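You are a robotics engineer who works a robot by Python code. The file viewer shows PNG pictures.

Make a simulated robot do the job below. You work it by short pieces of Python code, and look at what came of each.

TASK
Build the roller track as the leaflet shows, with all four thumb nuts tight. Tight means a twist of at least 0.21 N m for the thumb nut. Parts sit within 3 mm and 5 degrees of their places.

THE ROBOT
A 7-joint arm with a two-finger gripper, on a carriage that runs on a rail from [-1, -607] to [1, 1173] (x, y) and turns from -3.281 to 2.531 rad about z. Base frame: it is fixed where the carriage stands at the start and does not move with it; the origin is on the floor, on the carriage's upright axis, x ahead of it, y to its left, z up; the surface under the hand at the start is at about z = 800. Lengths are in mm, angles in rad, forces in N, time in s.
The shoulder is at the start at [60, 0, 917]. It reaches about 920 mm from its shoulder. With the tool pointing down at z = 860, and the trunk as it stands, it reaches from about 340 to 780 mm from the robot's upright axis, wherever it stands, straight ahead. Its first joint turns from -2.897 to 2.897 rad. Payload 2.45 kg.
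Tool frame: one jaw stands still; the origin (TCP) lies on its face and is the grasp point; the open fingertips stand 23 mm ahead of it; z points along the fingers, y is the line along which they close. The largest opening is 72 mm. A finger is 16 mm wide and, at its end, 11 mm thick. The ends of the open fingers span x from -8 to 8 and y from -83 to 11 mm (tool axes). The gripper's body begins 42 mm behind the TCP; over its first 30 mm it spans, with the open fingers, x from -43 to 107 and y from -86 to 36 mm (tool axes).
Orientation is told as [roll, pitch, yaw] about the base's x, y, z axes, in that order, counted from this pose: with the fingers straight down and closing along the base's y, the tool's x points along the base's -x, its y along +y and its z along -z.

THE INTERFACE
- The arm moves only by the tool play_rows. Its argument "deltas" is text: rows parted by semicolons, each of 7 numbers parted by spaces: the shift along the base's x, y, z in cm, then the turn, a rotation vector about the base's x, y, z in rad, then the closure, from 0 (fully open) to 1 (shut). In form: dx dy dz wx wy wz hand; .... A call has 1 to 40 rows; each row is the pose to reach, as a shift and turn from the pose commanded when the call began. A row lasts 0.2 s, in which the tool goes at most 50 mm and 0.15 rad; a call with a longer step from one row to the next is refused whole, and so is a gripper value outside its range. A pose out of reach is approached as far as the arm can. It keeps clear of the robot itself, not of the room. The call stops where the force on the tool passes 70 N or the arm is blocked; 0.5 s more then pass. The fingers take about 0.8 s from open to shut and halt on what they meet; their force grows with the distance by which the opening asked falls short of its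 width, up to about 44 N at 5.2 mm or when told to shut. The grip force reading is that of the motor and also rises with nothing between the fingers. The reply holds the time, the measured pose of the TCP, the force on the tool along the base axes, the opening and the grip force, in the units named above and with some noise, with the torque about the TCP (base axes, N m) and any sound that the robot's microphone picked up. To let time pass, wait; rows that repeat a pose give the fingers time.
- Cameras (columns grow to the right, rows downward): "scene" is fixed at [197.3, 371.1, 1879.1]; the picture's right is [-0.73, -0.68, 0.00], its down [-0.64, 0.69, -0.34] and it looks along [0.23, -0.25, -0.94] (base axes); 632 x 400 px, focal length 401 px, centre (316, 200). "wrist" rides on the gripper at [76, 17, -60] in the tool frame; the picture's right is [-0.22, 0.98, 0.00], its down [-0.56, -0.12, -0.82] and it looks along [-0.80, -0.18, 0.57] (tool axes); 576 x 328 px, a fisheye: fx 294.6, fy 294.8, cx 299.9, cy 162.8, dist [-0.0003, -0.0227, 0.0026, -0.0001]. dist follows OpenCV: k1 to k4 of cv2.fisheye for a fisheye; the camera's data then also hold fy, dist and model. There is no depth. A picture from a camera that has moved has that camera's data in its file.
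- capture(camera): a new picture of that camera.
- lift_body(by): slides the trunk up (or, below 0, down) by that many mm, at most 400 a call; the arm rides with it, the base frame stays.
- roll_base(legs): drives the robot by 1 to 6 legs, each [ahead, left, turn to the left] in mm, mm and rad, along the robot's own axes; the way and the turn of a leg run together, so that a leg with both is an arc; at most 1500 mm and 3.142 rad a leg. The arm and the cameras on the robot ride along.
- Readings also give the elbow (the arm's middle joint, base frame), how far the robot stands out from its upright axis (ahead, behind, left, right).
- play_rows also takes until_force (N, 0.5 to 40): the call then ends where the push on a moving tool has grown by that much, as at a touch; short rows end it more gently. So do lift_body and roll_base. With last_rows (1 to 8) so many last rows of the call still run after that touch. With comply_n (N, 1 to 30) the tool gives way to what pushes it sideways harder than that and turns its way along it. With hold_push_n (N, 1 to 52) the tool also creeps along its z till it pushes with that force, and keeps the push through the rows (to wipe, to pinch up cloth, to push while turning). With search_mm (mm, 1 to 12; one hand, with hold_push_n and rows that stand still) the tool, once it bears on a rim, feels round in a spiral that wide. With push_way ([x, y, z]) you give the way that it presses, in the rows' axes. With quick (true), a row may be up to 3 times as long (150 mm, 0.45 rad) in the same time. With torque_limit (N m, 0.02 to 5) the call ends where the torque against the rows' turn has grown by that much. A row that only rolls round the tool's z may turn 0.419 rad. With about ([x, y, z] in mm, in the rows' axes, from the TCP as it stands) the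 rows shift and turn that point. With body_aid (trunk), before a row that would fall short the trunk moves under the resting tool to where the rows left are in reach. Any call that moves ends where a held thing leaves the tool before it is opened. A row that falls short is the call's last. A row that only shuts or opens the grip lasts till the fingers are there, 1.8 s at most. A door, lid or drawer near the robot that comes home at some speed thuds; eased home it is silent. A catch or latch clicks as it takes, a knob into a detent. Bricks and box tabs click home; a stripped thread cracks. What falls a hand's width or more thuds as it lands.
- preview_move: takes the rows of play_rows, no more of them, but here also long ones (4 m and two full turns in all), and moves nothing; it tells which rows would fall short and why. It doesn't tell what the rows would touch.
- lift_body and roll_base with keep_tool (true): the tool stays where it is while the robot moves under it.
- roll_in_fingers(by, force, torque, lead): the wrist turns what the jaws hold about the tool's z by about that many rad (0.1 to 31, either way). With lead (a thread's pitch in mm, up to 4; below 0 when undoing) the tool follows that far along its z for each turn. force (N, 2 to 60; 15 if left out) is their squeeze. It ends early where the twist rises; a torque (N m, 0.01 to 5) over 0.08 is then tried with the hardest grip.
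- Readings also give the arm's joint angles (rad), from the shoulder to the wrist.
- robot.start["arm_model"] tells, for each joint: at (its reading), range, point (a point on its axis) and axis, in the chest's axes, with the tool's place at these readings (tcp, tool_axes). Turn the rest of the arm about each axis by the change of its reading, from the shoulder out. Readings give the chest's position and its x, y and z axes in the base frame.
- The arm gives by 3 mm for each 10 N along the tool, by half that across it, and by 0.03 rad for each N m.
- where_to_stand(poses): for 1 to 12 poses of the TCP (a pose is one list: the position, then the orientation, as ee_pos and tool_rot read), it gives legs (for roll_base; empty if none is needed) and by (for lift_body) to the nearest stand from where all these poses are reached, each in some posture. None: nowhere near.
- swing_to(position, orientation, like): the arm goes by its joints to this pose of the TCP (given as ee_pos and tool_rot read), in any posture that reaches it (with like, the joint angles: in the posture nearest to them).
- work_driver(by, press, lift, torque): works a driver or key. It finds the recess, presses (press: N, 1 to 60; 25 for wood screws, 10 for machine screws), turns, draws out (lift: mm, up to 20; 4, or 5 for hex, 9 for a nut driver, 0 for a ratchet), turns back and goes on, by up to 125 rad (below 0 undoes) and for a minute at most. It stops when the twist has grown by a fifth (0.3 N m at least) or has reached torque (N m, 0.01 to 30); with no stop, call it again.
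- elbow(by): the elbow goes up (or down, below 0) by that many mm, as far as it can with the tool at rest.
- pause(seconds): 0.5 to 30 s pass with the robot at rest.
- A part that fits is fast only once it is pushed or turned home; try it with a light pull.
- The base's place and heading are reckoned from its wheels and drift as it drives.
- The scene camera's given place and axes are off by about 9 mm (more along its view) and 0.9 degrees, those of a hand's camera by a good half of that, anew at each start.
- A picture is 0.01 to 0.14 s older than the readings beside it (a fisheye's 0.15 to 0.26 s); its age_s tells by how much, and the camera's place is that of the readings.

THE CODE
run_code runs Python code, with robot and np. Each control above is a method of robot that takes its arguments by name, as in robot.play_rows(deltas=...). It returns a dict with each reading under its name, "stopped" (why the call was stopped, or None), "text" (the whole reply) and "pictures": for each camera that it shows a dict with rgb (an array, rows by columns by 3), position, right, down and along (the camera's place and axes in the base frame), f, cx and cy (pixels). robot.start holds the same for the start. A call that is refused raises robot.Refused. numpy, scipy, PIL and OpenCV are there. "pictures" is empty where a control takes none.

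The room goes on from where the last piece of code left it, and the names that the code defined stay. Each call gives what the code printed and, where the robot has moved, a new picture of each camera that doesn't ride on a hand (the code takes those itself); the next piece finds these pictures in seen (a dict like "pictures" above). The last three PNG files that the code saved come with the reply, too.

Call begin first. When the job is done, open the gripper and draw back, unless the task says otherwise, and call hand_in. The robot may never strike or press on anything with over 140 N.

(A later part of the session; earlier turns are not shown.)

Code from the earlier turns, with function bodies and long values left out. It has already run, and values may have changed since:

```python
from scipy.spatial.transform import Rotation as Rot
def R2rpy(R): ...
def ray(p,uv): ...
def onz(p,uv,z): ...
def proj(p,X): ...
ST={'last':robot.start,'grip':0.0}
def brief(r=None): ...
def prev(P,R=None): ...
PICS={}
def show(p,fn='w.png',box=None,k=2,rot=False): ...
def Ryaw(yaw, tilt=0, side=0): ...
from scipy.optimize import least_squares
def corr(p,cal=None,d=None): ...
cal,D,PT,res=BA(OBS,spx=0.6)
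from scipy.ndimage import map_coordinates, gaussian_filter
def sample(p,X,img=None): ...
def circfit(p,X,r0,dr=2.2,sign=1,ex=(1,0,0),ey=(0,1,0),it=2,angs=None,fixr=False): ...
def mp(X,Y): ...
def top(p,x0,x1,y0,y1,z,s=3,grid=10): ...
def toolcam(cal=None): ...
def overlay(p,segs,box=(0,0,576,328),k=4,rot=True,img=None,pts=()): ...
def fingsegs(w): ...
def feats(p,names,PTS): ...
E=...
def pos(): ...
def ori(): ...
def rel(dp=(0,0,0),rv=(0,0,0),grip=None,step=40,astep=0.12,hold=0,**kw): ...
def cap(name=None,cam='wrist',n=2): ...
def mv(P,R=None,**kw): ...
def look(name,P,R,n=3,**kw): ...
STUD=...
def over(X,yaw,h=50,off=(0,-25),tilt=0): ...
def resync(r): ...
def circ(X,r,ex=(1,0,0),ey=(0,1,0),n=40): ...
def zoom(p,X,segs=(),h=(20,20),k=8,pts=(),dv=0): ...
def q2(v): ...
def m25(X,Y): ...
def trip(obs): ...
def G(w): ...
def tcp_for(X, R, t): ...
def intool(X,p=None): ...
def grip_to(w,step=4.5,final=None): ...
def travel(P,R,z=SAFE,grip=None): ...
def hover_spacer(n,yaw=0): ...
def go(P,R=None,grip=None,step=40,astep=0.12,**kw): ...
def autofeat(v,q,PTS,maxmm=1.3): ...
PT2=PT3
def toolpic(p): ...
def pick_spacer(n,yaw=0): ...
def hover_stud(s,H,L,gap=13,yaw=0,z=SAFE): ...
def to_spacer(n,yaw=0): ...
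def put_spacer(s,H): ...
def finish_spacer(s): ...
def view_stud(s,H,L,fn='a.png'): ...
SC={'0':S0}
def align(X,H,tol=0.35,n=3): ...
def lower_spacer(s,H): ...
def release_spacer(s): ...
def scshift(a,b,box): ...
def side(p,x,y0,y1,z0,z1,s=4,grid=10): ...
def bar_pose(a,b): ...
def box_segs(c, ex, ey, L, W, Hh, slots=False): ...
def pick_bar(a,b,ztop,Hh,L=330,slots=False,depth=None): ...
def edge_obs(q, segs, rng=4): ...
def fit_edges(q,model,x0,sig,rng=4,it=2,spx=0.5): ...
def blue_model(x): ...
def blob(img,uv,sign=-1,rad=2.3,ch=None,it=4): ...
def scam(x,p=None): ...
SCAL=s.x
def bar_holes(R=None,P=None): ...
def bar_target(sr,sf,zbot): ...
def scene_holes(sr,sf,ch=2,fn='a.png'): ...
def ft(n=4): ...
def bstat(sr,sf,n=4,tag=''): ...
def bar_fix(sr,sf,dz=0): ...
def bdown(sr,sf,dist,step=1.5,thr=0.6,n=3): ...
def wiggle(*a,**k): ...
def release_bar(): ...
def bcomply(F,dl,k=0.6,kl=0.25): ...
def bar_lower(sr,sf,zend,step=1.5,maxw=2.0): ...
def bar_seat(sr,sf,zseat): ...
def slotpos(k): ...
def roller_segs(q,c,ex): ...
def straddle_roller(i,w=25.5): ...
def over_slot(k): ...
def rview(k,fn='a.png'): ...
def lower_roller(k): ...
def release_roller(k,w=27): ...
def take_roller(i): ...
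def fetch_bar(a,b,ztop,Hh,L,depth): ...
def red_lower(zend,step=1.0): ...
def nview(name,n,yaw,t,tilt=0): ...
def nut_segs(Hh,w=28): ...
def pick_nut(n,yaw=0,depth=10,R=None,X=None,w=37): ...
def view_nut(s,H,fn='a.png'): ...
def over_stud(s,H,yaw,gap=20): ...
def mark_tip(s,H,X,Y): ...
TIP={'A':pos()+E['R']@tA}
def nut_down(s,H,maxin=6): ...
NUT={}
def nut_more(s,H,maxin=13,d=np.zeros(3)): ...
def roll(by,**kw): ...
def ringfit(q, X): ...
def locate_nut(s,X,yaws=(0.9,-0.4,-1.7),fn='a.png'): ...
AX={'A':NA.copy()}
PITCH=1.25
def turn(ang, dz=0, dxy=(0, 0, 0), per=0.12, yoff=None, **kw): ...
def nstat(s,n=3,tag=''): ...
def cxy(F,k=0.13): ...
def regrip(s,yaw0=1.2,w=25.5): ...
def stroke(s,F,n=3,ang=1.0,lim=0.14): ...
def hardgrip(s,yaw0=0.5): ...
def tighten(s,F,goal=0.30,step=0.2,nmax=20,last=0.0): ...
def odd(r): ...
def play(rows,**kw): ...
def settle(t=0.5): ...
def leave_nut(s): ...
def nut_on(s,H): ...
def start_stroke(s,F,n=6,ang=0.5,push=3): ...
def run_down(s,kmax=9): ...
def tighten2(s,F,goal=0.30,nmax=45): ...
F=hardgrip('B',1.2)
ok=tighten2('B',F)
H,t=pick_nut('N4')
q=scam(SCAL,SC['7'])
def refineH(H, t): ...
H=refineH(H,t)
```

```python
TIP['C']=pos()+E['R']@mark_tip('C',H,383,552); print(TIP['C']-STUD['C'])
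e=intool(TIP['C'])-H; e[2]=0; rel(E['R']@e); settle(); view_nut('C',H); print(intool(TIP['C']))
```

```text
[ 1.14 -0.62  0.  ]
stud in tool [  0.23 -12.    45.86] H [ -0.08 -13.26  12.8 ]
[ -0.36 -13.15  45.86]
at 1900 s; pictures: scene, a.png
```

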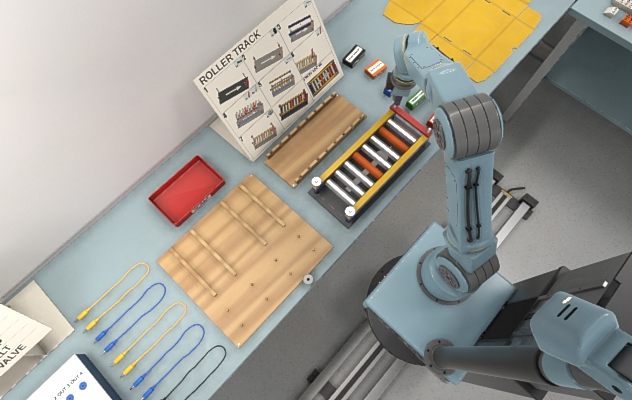

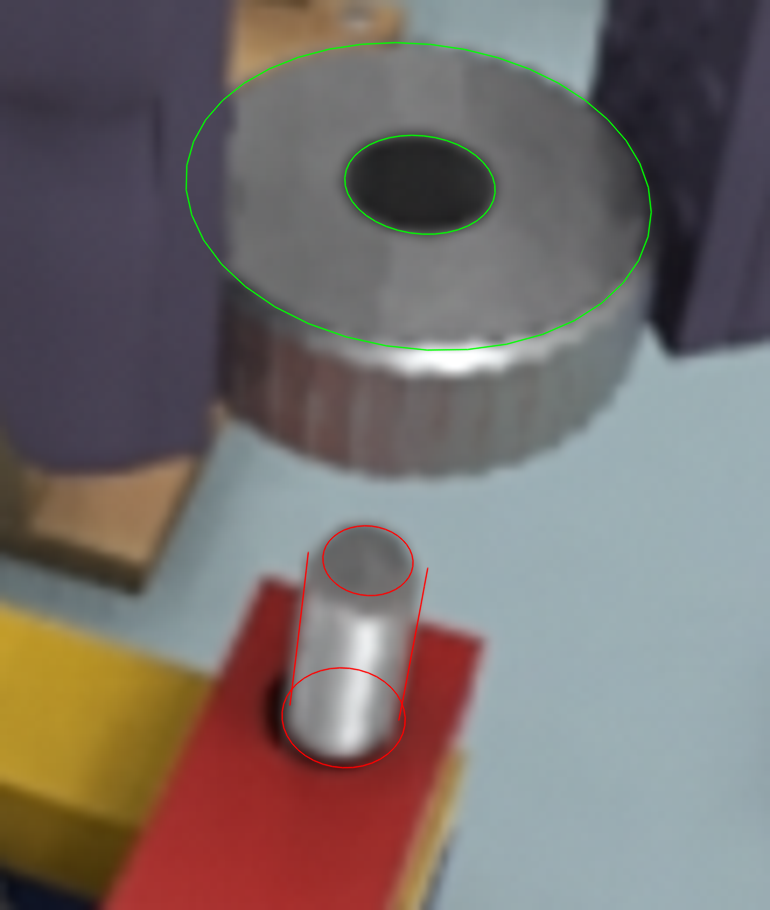

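```python
TIP['C']=pos()+E['R']@mark_tip('C',H,365,560); print(TIP['C']-STUD['C'])
YAW0={'A':1.2,'B':1.2,'C':0.6,'D':0.6}
_regrip=regrip
def regrip(s,yaw0=None,w=25.5): return _regrip(s,YAW0[s] if yaw0 is None else min(yaw0,YAW0[s]),w)
AXS=[]
_nstat=nstat
def nstat(s,n=3,tag=''):
    F,tz=_nstat(s,n,tag)
    if ST['last']['grip_force']>5:
        AXS.append(pos()+E['R']@np.array([0,-ST['last']['gripper_width']/2-0.1,intool(AX[s])[2]])+F*0.15*[1,1,0])
    return F,tz
F=nut_on('C',H); print(start_stroke('C',F)); print(ST['last']['joint angles'],ST['last']['elbow']); print(np.array(AXS)-AX['C'])
p=cap(n=3); show(p,'a.png',box=(170,40,350,200),k=5,rot=True)
```

```text
[ 0.88 -0.71  0.  ]
aligned [  0.04 -13.23  29.35] [ -0.08 -13.26  12.8 ]
in -0.7 [0.17 0.05] F [ 0.41 -0.06  0.05]
in 0.2 [-0.1  -0.01] F [0.16 0.27 0.18]
in 1.2 [ 0.08 -0.1 ] F [-0.3  -0.17  0.04]
in 2.1 [-0.1   0.39] F [-2.18  1.27 -0.  ]
in 3.2 [-0.23 -0.03] F [-0.5   0.12  0.04]
in 4.9 [-0.48  0.09] F [0.1  0.03 0.18]
in 6.8 [-0.51 -0.2 ] F [-0.05 -0.05  0.06]
in 8.1 [-0.45 -0.11] F [-0.16  0.25  0.22]
in 9.7 [-0.23 -0.1 ] F [0.22 0.08 0.23]
in 11.2 [-0.18  0.08] F [ 0.06 -0.25 -0.08]
in 12.1 [-0.36 -0.01] F [-0.89  0.45 -0.12]
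in 12.7 [-0.6  -0.14] F [ 0.06 -0.03 -0.2 ]
in 14.0 [-0.49 -0.31] F [-1.18  0.55 -1.44]
in 14.8 [-0.57 -0.51] F [-0.04  0.13  0.46]
in 15.3 [-0.48 -0.56] F [0.01 0.23 3.18]
 yaw 0.10 nut in tool [ -0.28 -13.    12.95] F [1.13 0.73 3.3 ] twist -0.011 w 25.9 gf 42.6
 yaw -0.40 nut in tool [ -0.06 -13.14  13.34] F [ 0.74 -0.01  3.54] twist 0.036 w 25.9 gf 43.1
 yaw -0.90 nut in tool [ -0.6  -12.95  13.93] F [0.75 0.53 3.67] twist 0.049 w 25.9 gf 42.4
 yaw -1.40 nut in tool [ -0.66 -12.56  13.74] F [-0.46  3.78  4.17] twist 0.020 w 25.9 gf 42.7
 yaw -1.90 nut in tool [ -0.77 -12.65  13.54] F [-0.22  1.07  3.75] twist 0.027 w 25.9 gf 43.0
 yaw -2.40 nut in tool [ -0.31 -12.46  13.27] F [1.2  0.52 3.38] twist 0.041 w 25.9 gf 43.0
False
[-0.22, 0.833, -1.253, 1.752, 0.44, 1.436, 0.714] [367.4, 32.1, 1185.2]
[[-0.11  0.03 -0.  ]
 [ 0.09  0.11 -0.  ]
 [-0.33  0.49 -0.  ]
 [-0.66  1.14 -0.  ]
 [-0.16  1.02 -0.  ]
 [ 0.01  0.72 -0.  ]]
at 1941 s; pictures: scene, a.png
```

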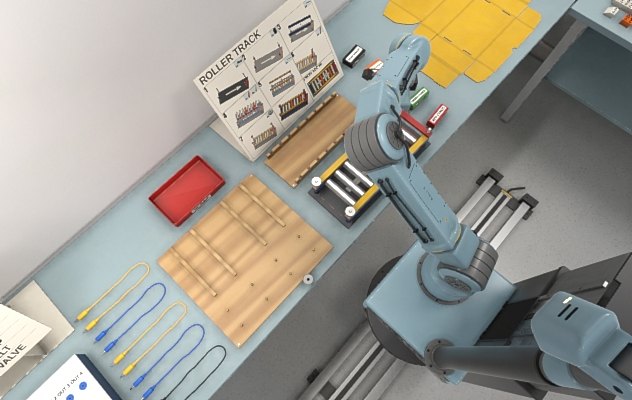

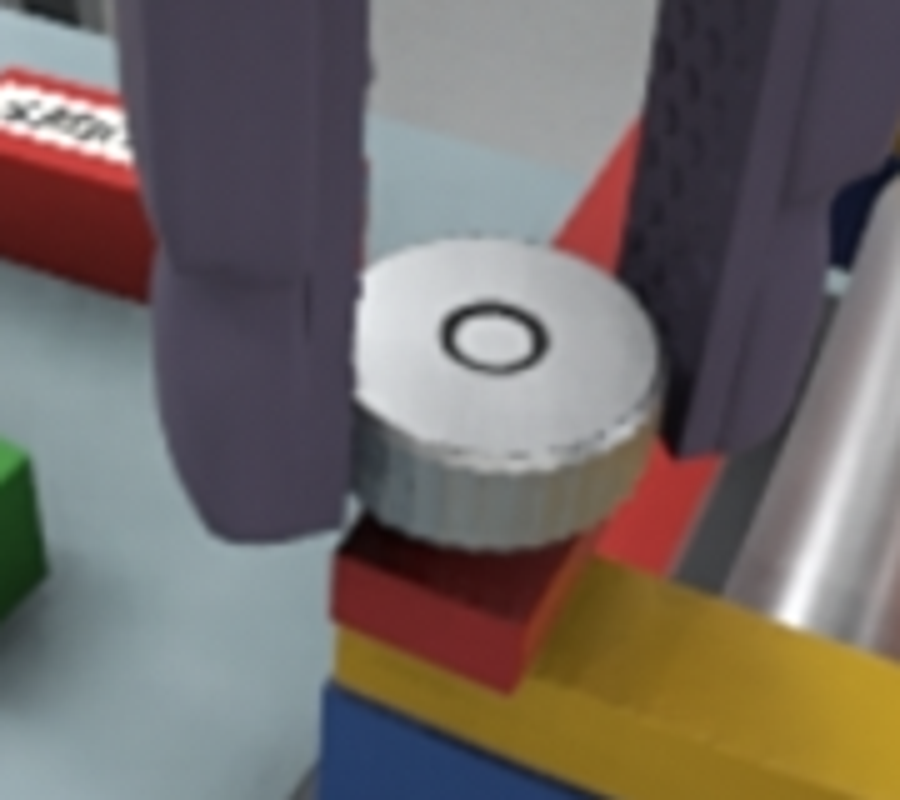

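```python
AX['C']=AX['C']+[-0.1,0.3,0]
def run_down(s,kmax=11,ang=0.85):
    NUT['y']=-13.8
    for k in range(kmax):
        F=regrip(s); print('elbow',ST['last']['elbow'])
        assert ST['last']['elbow'][2]>1150
        if k==0:
            rel((0,0,-0.5)); F,_=nstat(s,2,'push'); 
            if start_stroke(s,F,3,ang,2): break
        elif stroke(s,F,3,ang): break
    print('turned',NUT['turned'])
    p=cap(n=3); show(p,'a.png',box=(170,40,350,200),k=5,rot=True)
run_down('C')
```

```text
end yaw -2.40 nut in tool [ -0.18 -12.75  13.27] F [1.31 0.12 3.4 ] twist 0.054 w 25.9 gf 41.9
shut yaw 0.60 nut in tool [  0.03 -13.82  12.48] F [ 0.32 -1.03  0.44] twist 0.009 w 27.1 gf 15.6
elbow [261.1, -60.2, 1267.2]
push yaw 0.60 nut in tool [  0.05 -13.62  11.99] F [ 0.58 -1.15  0.62] twist 0.002 w 27.1 gf 15.4
 yaw -0.25 nut in tool [ -0.59 -13.85  12.84] F [-1.14 -0.2   3.2 ] twist 0.040 w 27.1 gf 15.4
 yaw -1.10 nut in tool [ -0.38 -13.25  12.04] F [-1.09 -0.47  3.37] twist 0.026 w 27.1 gf 15.5
 yaw -1.95 nut in tool [ -0.72 -13.15  11.94] F [-0.09 -0.89  0.81] twist 0.018 w 27.1 gf 15.6
end yaw -1.95 nut in tool [ -0.72 -13.15  11.94] F [-0.45 -1.34  0.41] twist 0.001 w 27.1 gf 14.9
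shut yaw 0.60 nut in tool [ -0.11 -13.85  11.87] F [ 0.85 -1.    0.7 ] twist 0.003 w 27.2 gf 15.4
elbow [261.3, -58.7, 1264.9]
 yaw -0.25 nut in tool [ -0.51 -13.34  11.69] F [ 0.9  -2.72  0.36] twist 0.039 w 27.2 gf 15.6
 yaw -1.10 nut in tool [  0.03 -13.62  10.82] F [1.39 2.38 0.63] twist 0.041 w 27.2 gf 15.1
 yaw -1.95 nut in tool [ -0.5  -13.84  10.67] F [ 2.61 -0.4   0.79] twist -0.007 w 27.2 gf 15.4
end yaw -1.95 nut in tool [ -0.5  -13.84  10.67] F [ 2.11 -0.57  0.63] twist -0.057 w 27.2 gf 14.5
shut yaw 0.60 nut in tool [  0.03 -14.04  11.18] F [ 2.92 -2.57  0.49] twist 0.002 w 27.2 gf 16.4
eased yaw 0.60 nut in tool [ -0.02 -13.43  11.06] F [-1.77 -1.96  0.84] twist 0.010 w 27.2 gf 15.8
elbow [260.2, -61.6, 1266.6]
 yaw -0.25 nut in tool [ -0.25 -13.36  11.12] F [ 0.54 -3.72  0.61] twist 0.030 w 27.2 gf 15.7
 yaw -1.10 nut in tool [  0.1  -13.22  11.12] F [-1.2  -0.26  0.71] twist 0.019 w 27.2 gf 15.3
 yaw -1.95 nut in tool [  0.94 -13.47  10.88] F [-0.78 -0.73  0.27] twist -0.008 w 27.2 gf 15.6
end yaw -1.95 nut in tool [  0.94 -13.47  10.88] F [-0.47 -0.43  0.66] twist -0.008 w 27.2 gf 15.3
shut yaw 0.60 nut in tool [ -0.06 -14.62  10.38] F [ 2.52 -2.86  0.59] twist 0.009 w 27.2 gf 12.3
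eased yaw 0.60 nut in tool [  0.15 -13.96  10.18] F [ 2.71 -2.68  0.46] twist -0.020 w 27.2 gf 12.6
elbow [260.8, -61.7, 1268.9]
 yaw -0.25 nut in tool [ -0.2  -14.29   9.55] F [-1.8  -0.24  0.31] twist -0.012 w 27.2 gf 12.2
 yaw -1.10 nut in tool [ -0.32 -13.53   9.61] F [-0.49  0.66  0.68] twist -0.014 w 27.2 gf 12.5
 yaw -1.95 nut in tool [  0.16 -13.67   9.94] F [-0.96  2.13  0.81] twist -0.023 w 27.2 gf 12.3
end yaw -1.95 nut in tool [  0.16 -13.67   9.94] F [-1.17  2.26  0.44] twist 0.023 w 27.2 gf 12.4
shut yaw 0.60 nut in tool [ -0.46 -14.24   9.47] F [ 0.85 -1.01  0.77] twist -0.012 w 26.8 gf 11.1
elbow [263.8, -62.9, 1268.0]
 yaw -0.25 nut in tool [  0.51 -13.26   9.93] F [ 0.77 -3.78  0.44] twist 0.017 w 26.8 gf 10.8
 yaw -1.10 nut in tool [  0.57 -12.92   9.41] F [-2.8  -2.66  0.49] twist 0.005 w 26.8 gf 11.6
 yaw -1.95 nut in tool [  0.92 -13.31   9.71] F [-1.75  1.35  0.36] twist -0.017 w 26.8 gf 11.2
end yaw -1.95 nut in tool [  0.92 -13.31   9.71] F [-1.42  2.23  0.76] twist -0.019 w 26.8 gf 11.4
shut yaw 0.60 nut in tool [  0.03 -14.06   9.48] F [ 2.78 -2.61  0.57] twist 0.009 w 27.0 gf 12.0
eased yaw 0.60 nut in tool [ -0.07 -13.45   9.63] F [ 0.23 -0.41  0.57] twist 0.021 w 27.0 gf 11.6
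elbow [262.3, -61.4, 1265.7]
 yaw -0.25 nut in tool [  0.34 -12.93   9.2 ] F [ 0.22 -0.78  0.62] twist -0.021 w 27.0 gf 11.0
 yaw -1.10 nut in tool [  0.48 -13.39   9.15] F [-1.44 -0.32  0.41] twist -0.005 w 27.0 gf 11.9
 yaw -1.95 nut in tool [  0.37 -13.23   9.38] F [-1.58  2.33  0.91] twist 0.002 w 27.0 gf 11.5
end yaw -1.95 nut in tool [  0.37 -13.23   9.38] F [-1.64  1.87  0.54] twist 0.006 w 27.0 gf 11.2
shut yaw 0.60 nut in tool [ -0.4  -13.88   8.13] F [ 0.34 -0.56  0.47] twist 0.021 w 26.5 gf 15.2
elbow [262.3, -60.8, 1266.3]
 yaw -0.25 nut in tool [ -0.27 -13.61   8.2 ] F [-1.81  0.24  0.42] twist 0.010 w 26.5 gf 14.6
 yaw -1.11 nut in tool [ -0.43 -13.49   8.41] F [-2.56  1.83  0.48] twist 0.018 w 26.5 gf 15.2
 yaw -1.95 nut in tool [ -0.25 -13.44   8.11] F [2.1  1.27 0.54] twist 0.007 w 26.5 gf 14.2
end yaw -1.95 nut in tool [ -0.25 -13.44   8.11] F [2.56 1.65 0.6 ] twist 0.014 w 26.5 gf 14.8
shut yaw 0.60 nut in tool [ -0.17 -13.7    8.66] F [ 0.11 -0.33  0.62] twist 0.011 w 27.0 gf 12.2
elbow [262.2, -63.9, 1266.5]
 yaw -0.25 nut in tool [ -0.2  -13.68   8.76] F [-2.31 -1.66  0.68] twist 0.055 w 27.0 gf 12.8
 yaw -1.10 nut in tool [  0.32 -13.17   8.09] F [ 0.03 -1.76  3.17] twist 0.063 w 27.0 gf 12.3
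 yaw -1.95 nut in tool [  0.38 -13.16   8.  ] F [-0.65 -1.49  0.5 ] twist -0.012 w 27.0 gf 12.7
end yaw -1.95 nut in tool [  0.38 -13.16   8.  ] F [-0.36 -0.81  0.67] twist 0.018 w 27.0 gf 11.7
shut yaw 0.59 nut in tool [ -0.3  -14.1    7.34] F [ 0.57 -0.94  0.63] twist 0.036 w 27.1 gf 15.3
elbow [261.9, -59.0, 1265.7]
 yaw -0.25 nut in tool [  0.46 -13.13   7.36] F [ 1.2  -3.61  0.47] twist 0.041 w 27.1 gf 15.3
 yaw -1.10 nut in tool [  1.   -13.45   7.13] F [-0.56 -0.26  0.57] twist 0.080 w 27.1 gf 15.9
 yaw -1.95 nut in tool [  0.33 -13.48   6.96] F [-1.27  2.29  0.52] twist 0.103 w 26.4 gf 12.8
turned 25.950000000000014
at 2120 s; pictures: scene, a.png
```

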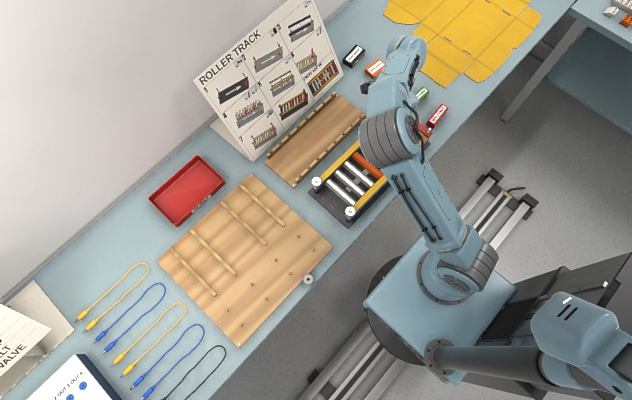

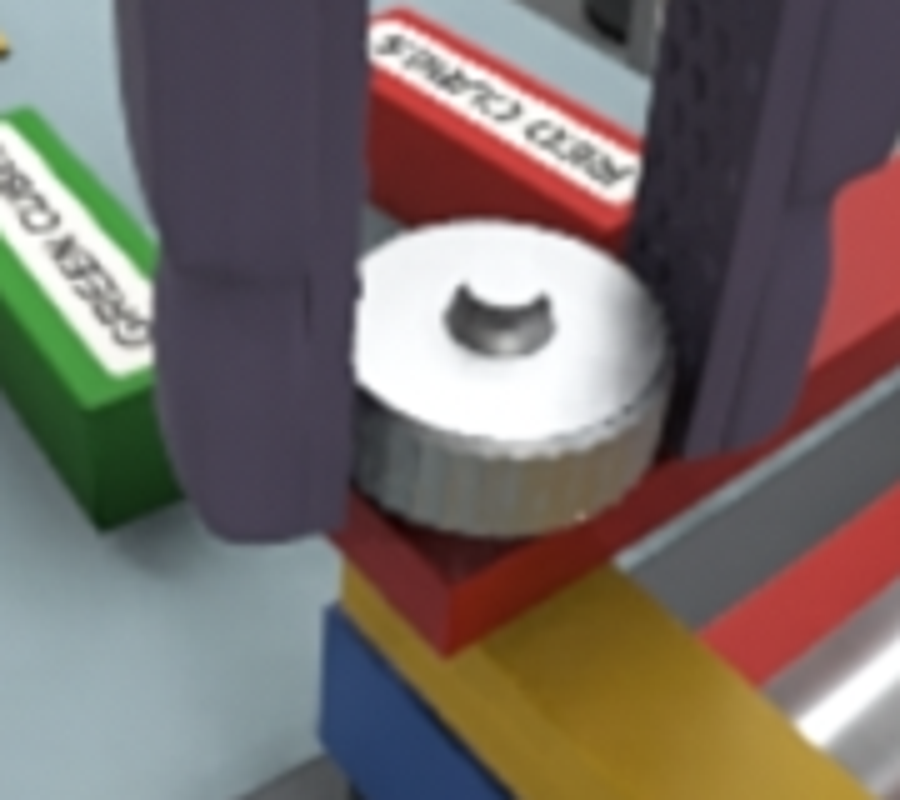

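```python
def tighten2(s,F,goal=0.30,nmax=60):
    tot=0; step=0.12
    for i in range(nmax):
        if R2rpy(E['R'])[2]-step<-1.95: F=hardgrip(s,0.6)
        r=turn(step,-PITCH/6.283*step+np.clip(F[2]*0.1,-0.3,0.3)*(abs(F[2])>1.5),cxy(F)*0.6,per=0.04); tot+=step
        F,tz=nstat(s,4,'+%.2f'%tot)
        if tz>goal: return True
        if tz>0.115 or tot>0.9: step=0.05
        if tz>0.23: step=0.025
    return False
F=hardgrip('C',0.6); ok=tighten2('C',F); print(ok); nstat('C',8)
```

```text
end yaw -1.95 nut in tool [  0.33 -13.48   6.96] F [-1.27  2.34  0.47] twist 0.094 w 26.4 gf 13.2
shut yaw 0.60 nut in tool [  0.06 -13.91   6.5 ] F [ 0.85 -0.92  0.88] twist 0.002 w 26.7 gf 12.4
hard yaw 0.60 nut in tool [  0.06 -13.91   6.5 ] F [ 0.9  -1.04  0.5 ] twist 0.018 w 26.3 gf 41.3
+0.12 yaw 0.48 nut in tool [ -0.34 -13.54   6.41] F [ 2.96 -2.26  0.45] twist 0.077 w 26.3 gf 41.2
+0.24 yaw 0.36 nut in tool [ -0.21 -13.12   6.41] F [ 3.26 -2.25  0.59] twist 0.090 w 26.3 gf 41.9
+0.36 yaw 0.24 nut in tool [ -0.2  -13.09   6.25] F [-1.43 -2.09  0.39] twist 0.108 w 26.3 gf 41.4
+0.48 yaw 0.12 nut in tool [ -0.34 -13.11   6.11] F [-0.89  0.49 -2.7 ] twist 0.088 w 26.3 gf 41.3
+0.60 yaw 0.00 nut in tool [ -0.06 -13.01   6.08] F [0.13 0.02 0.38] twist 0.091 w 26.3 gf 41.6
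+0.72 yaw -0.12 nut in tool [ -0.12 -13.05   6.39] F [ 1.03 -0.13  0.35] twist 0.104 w 26.3 gf 42.0
+0.84 yaw -0.24 nut in tool [ -0.2  -12.81   6.56] F [0.09 0.14 0.58] twist 0.112 w 26.3 gf 41.4
+0.96 yaw -0.36 nut in tool [ -0.04 -12.89   6.51] F [ 0.31 -0.27  0.44] twist 0.112 w 26.3 gf 40.8
+1.01 yaw -0.40 nut in tool [  0.   -12.93   6.54] F [ 1.41 -0.45  0.74] twist 0.118 w 26.3 gf 41.1
+1.06 yaw -0.45 nut in tool [ -0.13 -12.94   6.49] F [ 0.49 -0.89  0.36] twist 0.099 w 26.3 gf 41.8
+1.11 yaw -0.51 nut in tool [ -0.38 -12.86   6.64] F [-0.55 -0.84  0.42] twist 0.111 w 26.3 gf 41.5
+1.16 yaw -0.55 nut in tool [  0.04 -12.84   6.7 ] F [-0.03 -0.17  0.68] twist 0.109 w 26.3 gf 41.7
+1.21 yaw -0.61 nut in tool [ -0.09 -13.03   6.6 ] F [-1.59  2.    0.53] twist 0.128 w 26.3 gf 41.2
+1.26 yaw -0.66 nut in tool [ -0.47 -13.24   6.49] F [ 0.44 -0.15  0.44] twist 0.114 w 26.3 gf 41.4
+1.31 yaw -0.70 nut in tool [ -0.23 -12.94   6.22] F [ 0.37 -0.64  0.61] twist 0.106 w 26.3 gf 41.7
+1.36 yaw -0.76 nut in tool [ -0.28 -12.83   6.25] F [-2.42  1.36 -2.68] twist 0.143 w 26.3 gf 41.2
+1.41 yaw -0.80 nut in tool [ -0.46 -12.76   6.2 ] F [ 0.34 -0.62  0.67] twist 0.131 w 26.3 gf 41.1
+1.46 yaw -0.85 nut in tool [ -0.03 -12.94   6.22] F [ 0.01 -0.71  0.61] twist 0.143 w 26.3 gf 41.7
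+1.51 yaw -0.91 nut in tool [ -0.22 -13.     6.23] F [-0.06 -0.05  0.71] twist 0.077 w 26.3 gf 42.0
+1.56 yaw -0.96 nut in tool [ -0.11 -12.65   6.29] F [-0.2  -0.35  0.65] twist 0.050 w 26.3 gf 41.7
+1.61 yaw -1.00 nut in tool [ -0.16 -12.7    6.28] F [ 0.93 -1.57  0.39] twist 0.156 w 26.3 gf 41.3
+1.66 yaw -1.06 nut in tool [  0.18 -12.76   6.25] F [ 0.22 -0.59  0.6 ] twist 0.119 w 26.3 gf 41.0
+1.71 yaw -1.10 nut in tool [  0.16 -12.7    6.11] F [-0.64 -0.43  0.33] twist 0.516 w 26.3 gf 41.7
True
 yaw -1.10 nut in tool [  0.16 -12.7    6.11] F [-0.43 -0.42  0.63] twist 0.449 w 26.3 gf 41.8
at 2203 s; pictures: scene
```

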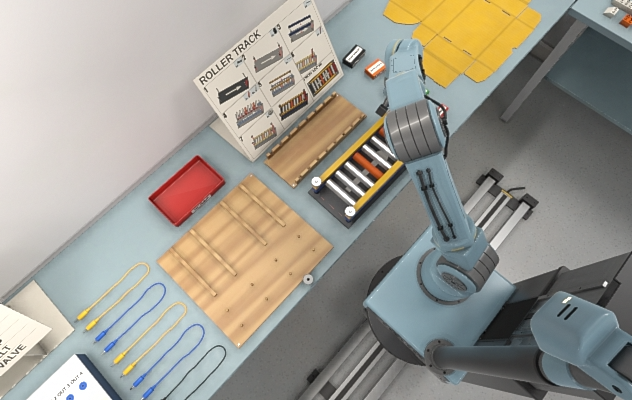

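```python
leave_nut('C')
X3=PT['N3'].copy()
travel(tcp_for(X3,Ryaw(-0.8),(0,-20,50)),Ryaw(-0.8),z=960,grip=G(50)); settle(); cap('n3c',n=3)
look('n3d',tcp_for(X3,Ryaw(0.6),(0,-20,50)),Ryaw(0.6))
def disc_axes(a,b):
    M=Rot.from_euler('xy',[a,b]).as_matrix(); return M[:,0],M[:,1],M[:,2]
def fit_disc(views,x0,it=3):
    x=np.array(x0,float)
    for k in range(it):
        ex,ey,n=disc_axes(x[3],x[4]); obs=[]
        for vi,v in enumerate(views):
            q=corr(PICS[v]); g=q['rgb'].astype(np.float32).sum(2)
            for r0,sign in ((4.2,1),(13.0,0)):
                for a in np.linspace(0,2*np.pi,40,endpoint=False):
                    d=np.cos(a)*ex+np.sin(a)*ey; rr=np.arange(r0-(2.0 if k==0 else 1.0),r0+(2.0 if k==0 else 1.0),0.05)
                    Pp=x[:3]+rr[:,None]*d; V=sample(q,Pp,g); Gd=np.gradient(gaussian_filter(V,4)); Gd=Gd if sign else -Gd
                    j=Gd.argmax()
                    if 1<j<len(rr)-2 and Gd[j]>1.0: obs.append((vi,r0,ray(q,proj(q,Pp[j])),q['position']))
        VI=np.array([o[0] for o in obs]); R_=np.array([o[1] for o in obs]); Dd=np.array([o[2] for o in obs]); O=np.array([o[3] for o in obs])
        def f(z):
            ex,ey,n=disc_axes(z[3],z[4]); dO=z[6:].reshape(-1,3); O2=O+dO[VI]
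            t=((z[:3]-O2)@n)/(Dd@n); rad=np.linalg.norm(O2+Dd*t[:,None]-z[:3],axis=1)
            return np.concatenate([(rad-np.where(R_>5,z[5],4.22))/0.2,z[6:]/0.15])
        s=least_squares(f,np.concatenate([x[:5],[13],np.zeros(3*len(views))]),loss='soft_l1'); x=s.x[:5]
        print(x[:3],x[3:]*1000,s.x[5],len(obs),np.median(np.abs(s.fun))*0.2)
    return x
vv=['n3a','n3b','n3c','n3d']
x3=fit_disc(vv,[*X3,0,-0.3],4); ex,ey,n3=disc_axes(*x3[3:])
ims=[zoom(corr(PICS[v]),x3[:3],[circ(x3[:3],4.2,ex,ey),circ(x3[:3],13,ex,ey),(circ(x3[:3]-n3*9.5,13.8,ex,ey),(255,0,0))],(42,38),7,dv=-4) for v in vv]
show(np.vstack([np.hstack(ims[:2]),np.hstack(ims[2:])]),'a.png',k=1)
```

```text
[329.63 280.53 815.08] [  -9.51 -217.48] 12.934946313298651 312 0.14944760044171534
[329.54 280.5  815.25] [  -8.08 -206.11] 12.901037887517768 319 0.10363361665949
[329.51 280.49 815.34] [  -3.42 -198.6 ] 12.89321939369592 314 0.09573451932136123
[329.5  280.47 815.37] [   0.82 -194.52] 12.884464964365023 312 0.09439664844451112
at 2217 s; pictures: scene, c.png, a.png
```

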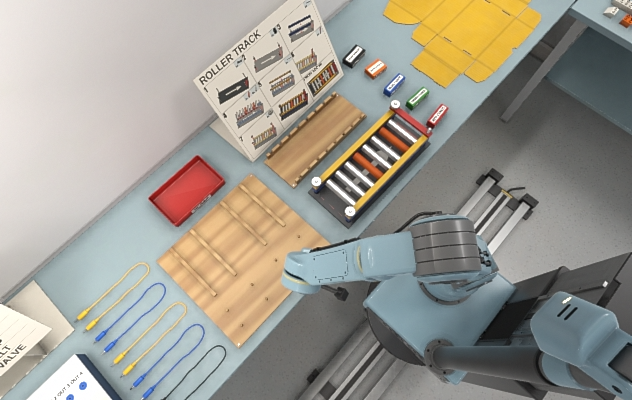

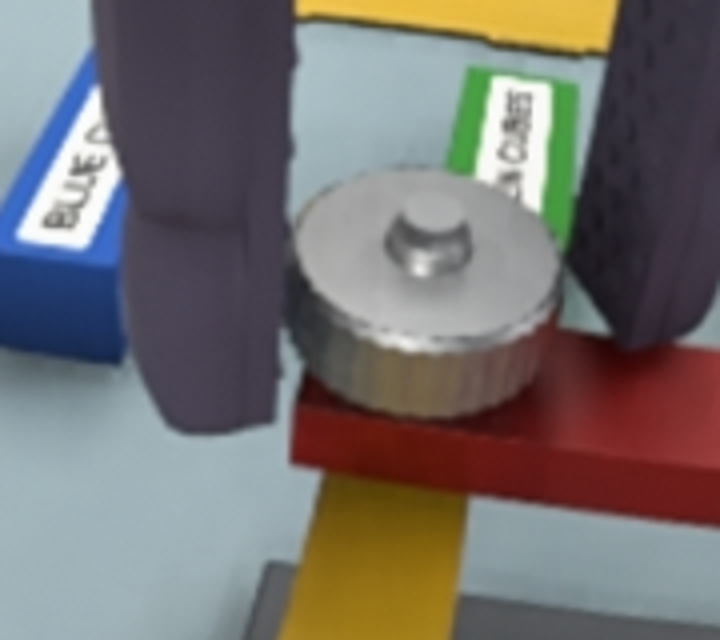

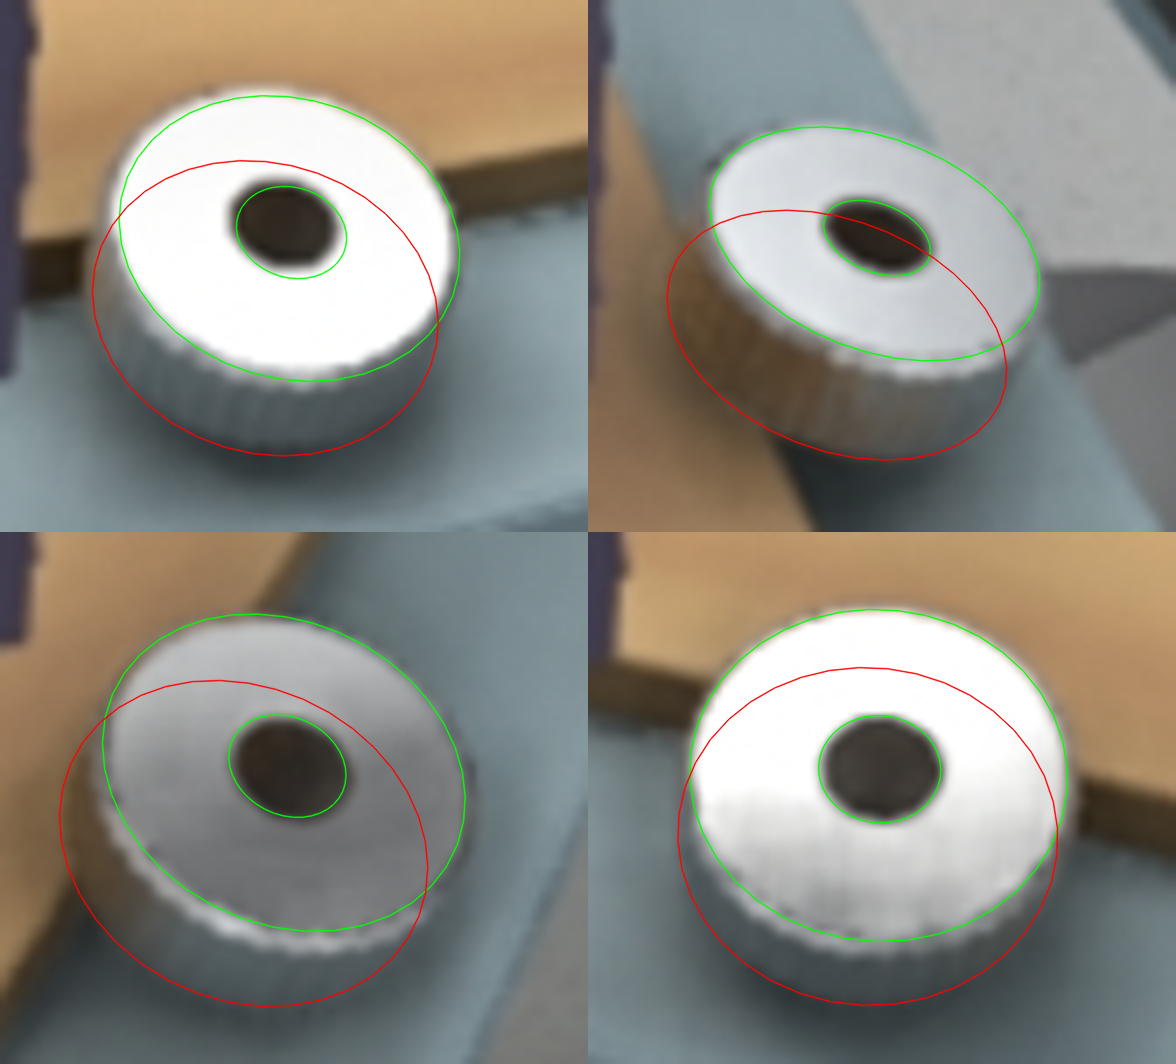

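```python
R3=Ryaw(0,-0.195); X3=x3[:3].copy()
prev(tcp_for(X3,R3,(0,-15.2,15)),R3)
mv(tcp_for(X3,R3,(0,-15.2,36)),R3,grip=G(36)); settle(); align(X3,np.array([0,-15.2,0]),0.4,2)
p=cap('hN3',n=3); q=toolpic(p); t=intool(X3); Xc,r_,e=circfit(q,t,4.2,it=3); print('seen',Xc-t,r_,e,ST['last']['joint angles'])
show(zoom(q,Xc,nut_segs(Xc),(65,60),6,dv=15),'a.png',k=1)
assert np.linalg.norm(Xc-t)<2
r=rel(E['R']@np.array([(Xc[0]-t[0])*0.5,(Xc[1]-t[1])*0.5,t[2]-15]),step=4,until_force=2.5); brief(); settle(); print(intool(X3))
p=cap('sN3',n=3); q=toolpic(p); t=intool(X3); Xc,r_,e=circfit(q,t,4.2,it=3); print('seen',Xc,r_,e)
show(zoom(q,Xc,nut_segs(Xc),(65,50),6,dv=0),'b.png',k=1)
```

```text
every row is in reach
aligned [  0.02 -14.88  36.34] [  0.  -15.2   0. ]
seen [-0.39  0.1   0.  ] 4.132831536096592 0.0649719670480574 [-1.396, 0.393, -0.581, 2.253, 0.033, 0.499, 0.593]
t 2222.2 pos [327.6, 296.6, 831.1] rot [0.002, -0.193, 0.002] F [-0.2, 0.5, 0.0] T [-0.01, -0.02, -0.03] w 36.6 gf 0.0 stop None
   > joints allow a turn about the tool's z of: [3.316, -4.712]
[  0.48 -14.77  14.98]
seen [ -0.66 -15.23  14.98] 4.180332674938295 0.07282220416548667
at 2223 s; pictures: scene, a.png, b.png
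```

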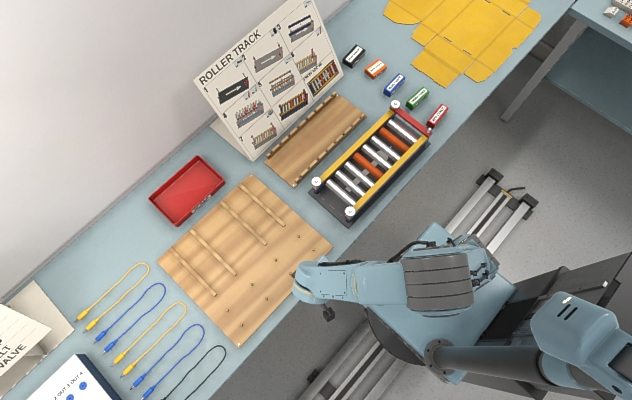

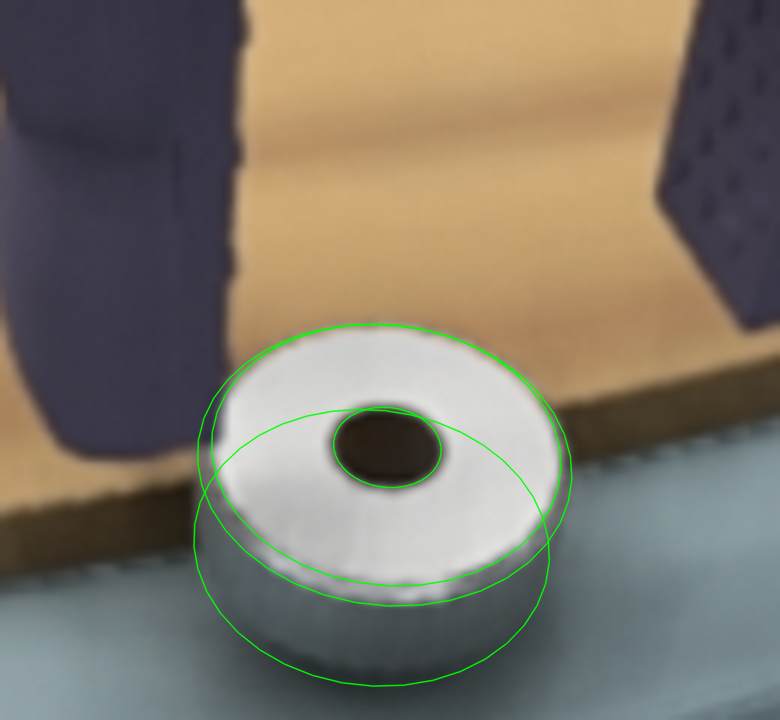

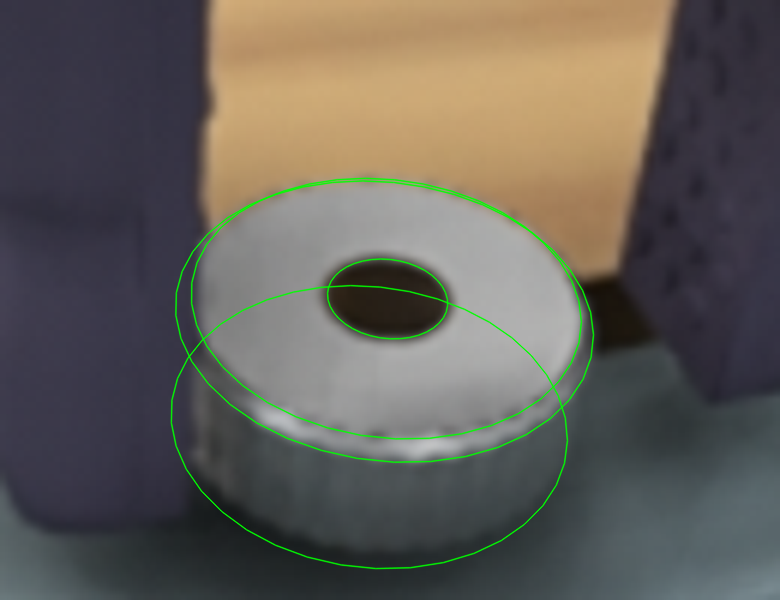

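```python
rel(E['R']@np.array([0,-0.7,0])); settle()
grip_to(23,3.2); grip_to(0,23); brief(); assert 24<ST['last']['gripper_width']<29
rel(E['R']@np.array([0,0,-30]),step=6); settle()
p=cap('gN3a',n=3); q=toolpic(p); Xc,r_,e=circfit(q,[0,-13.3,14.3],4.2,it=3); Hh=refineH(Xc,np.array([0.2,0,0])); print(Xc,Hh)
show(zoom(q,Hh,nut_segs(Hh),(65,50),6,dv=0),'a.png',k=1)
XF=np.array([403.,260.,822.3]); R=Ryaw(0)
mv(tcp_for(XF+[0,0,22],R,Hh),R,step=25); mv(tcp_for(XF+[0,0,3.5],R,Hh),R,step=8); F0,_=ft(2)
for i in range(8):
    rel((0,0,-0.9)); F,_=ft(2); print((pos()+E['R']@Hh),F-F0)
    if (F-F0)[2]>1.2: break
XF=pos()+E['R']@Hh; XF[2]=822.3
grip_to(37,40); rel((0,2.5,0)); rel((0,0,25),step=8); settle()
PT2['N3']=XF
H,t=pick_nut('N3'); H=refineH(H,t); print(H)
```

```text
t 2225.5 pos [327.3, 296.4, 831.3] rot [0.001, -0.192, -0.005] F [0.1, 1.0, 0.1] T [0.01, 0.04, 0.02] w 26.0 gf 43.1 stop None
   > mean force: [0.36, -0.06, 0.13]
   > joints allow a turn about the tool's z of: [3.316, -4.712]
[ -0.2  -13.26  14.3 ] [  0.02 -13.16  14.09]
[402.41 259.41 824.6 ] [-0.21  0.26 -0.17]
[402.43 259.79 823.53] [-0.14  0.66 -0.44]
[402.43 259.99 822.88] [ 0.01  0.64 -0.19]
[402.67 260.05 822.41] [0.29 0.86 0.38]
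[402.82 260.07 822.1 ] [-0.4   0.38  3.  ]
aligned [  0.26 -15.82  36.24] [  0.  -15.5   0. ]
N3 seen [ 0.03 -0.99  0.  ] 4.22578687342985 0.05491511376147591
nut in tool [  0.19 -15.43  12.68]
w 26.3 42.1 [0.11, -0.14, 0.11]
t 2250.7 pos [402.7, 275.7, 860.3] rot [0.002, -0.001, -0.002] F [1.3, -0.1, -0.4] T [0.02, 0.04, -0.01] w 26.3 gf 42.3 stop None
   > mean force: [-0.36, 0.0, -0.74]
in tool [  0.37 -13.25  12.68] 4.230345608280449 0.06196057458681233
[  0.27 -13.3   12.78]
at 2251 s; pictures: scene, a.png, b.png
```

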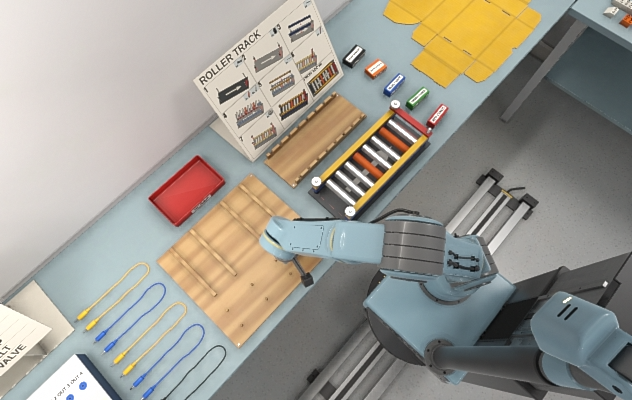

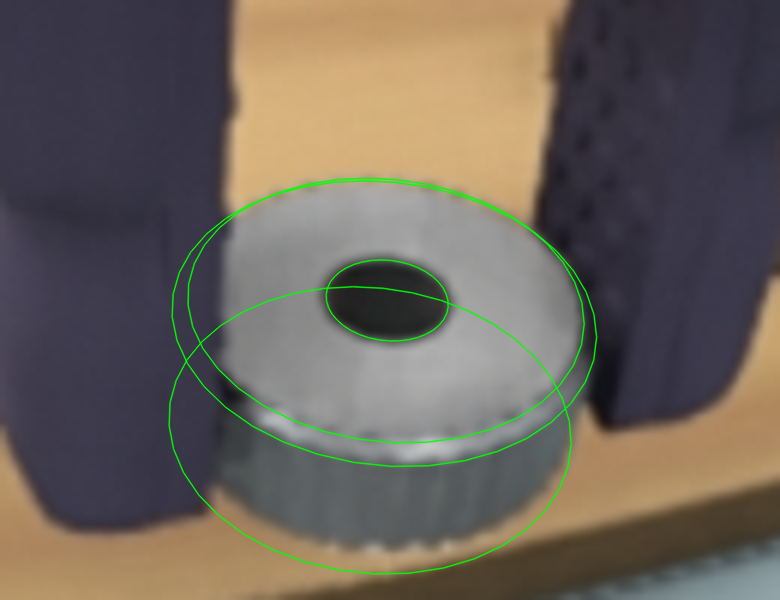

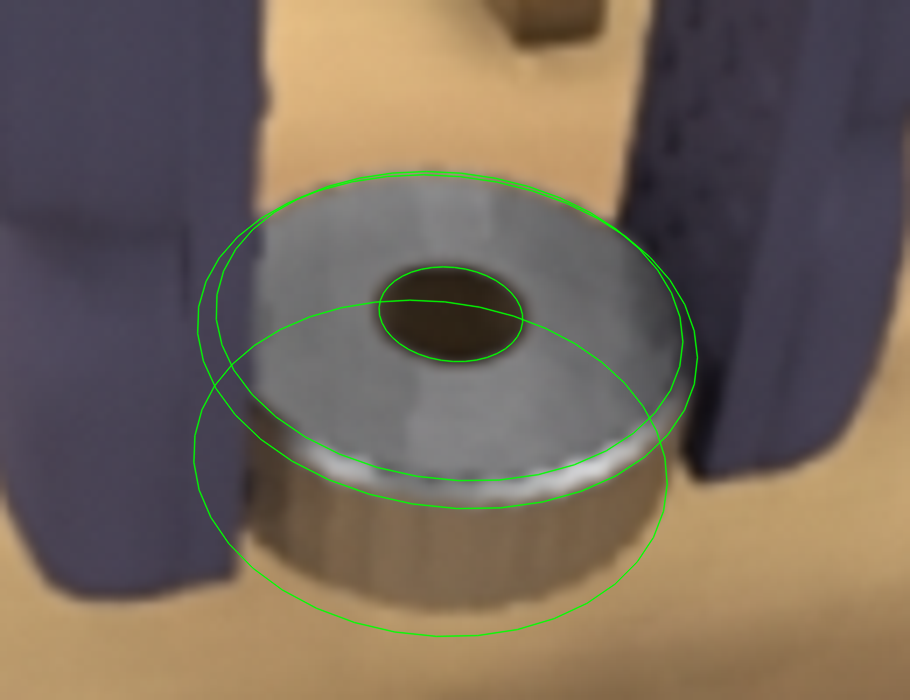

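```python
SC['8']=cap(cam='scene',n=4); q=scam(SCAL,SC['8'])
uv,a,e=blob(SC['8']['rgb'],proj(q,STUD['D']),sign=1,ch=2); print(onz(q,uv,STUD['D'][2])-STUD['D'],round(a),round(e))
mv([pos()[0],pos()[1],965]); mv([420,-60,965],Ryaw(0.3))
over_stud('D',H,0.6,gap=17); print(ST['last']['joint angles'],ST['last']['elbow'])
```

```text
[-0.65  0.21  0.  ] 162 23
aligned [  0.3  -13.09  44.71] [  0.27 -13.3   12.78]
stud in tool [  0.3  -13.09  44.71] H [  0.27 -13.3   12.78]
[-0.047, 0.236, -0.846, 2.131, -0.037, 1.009, -1.805] [179.7, -21.2, 1309.2]
at 2257 s; pictures: scene, a.png
```

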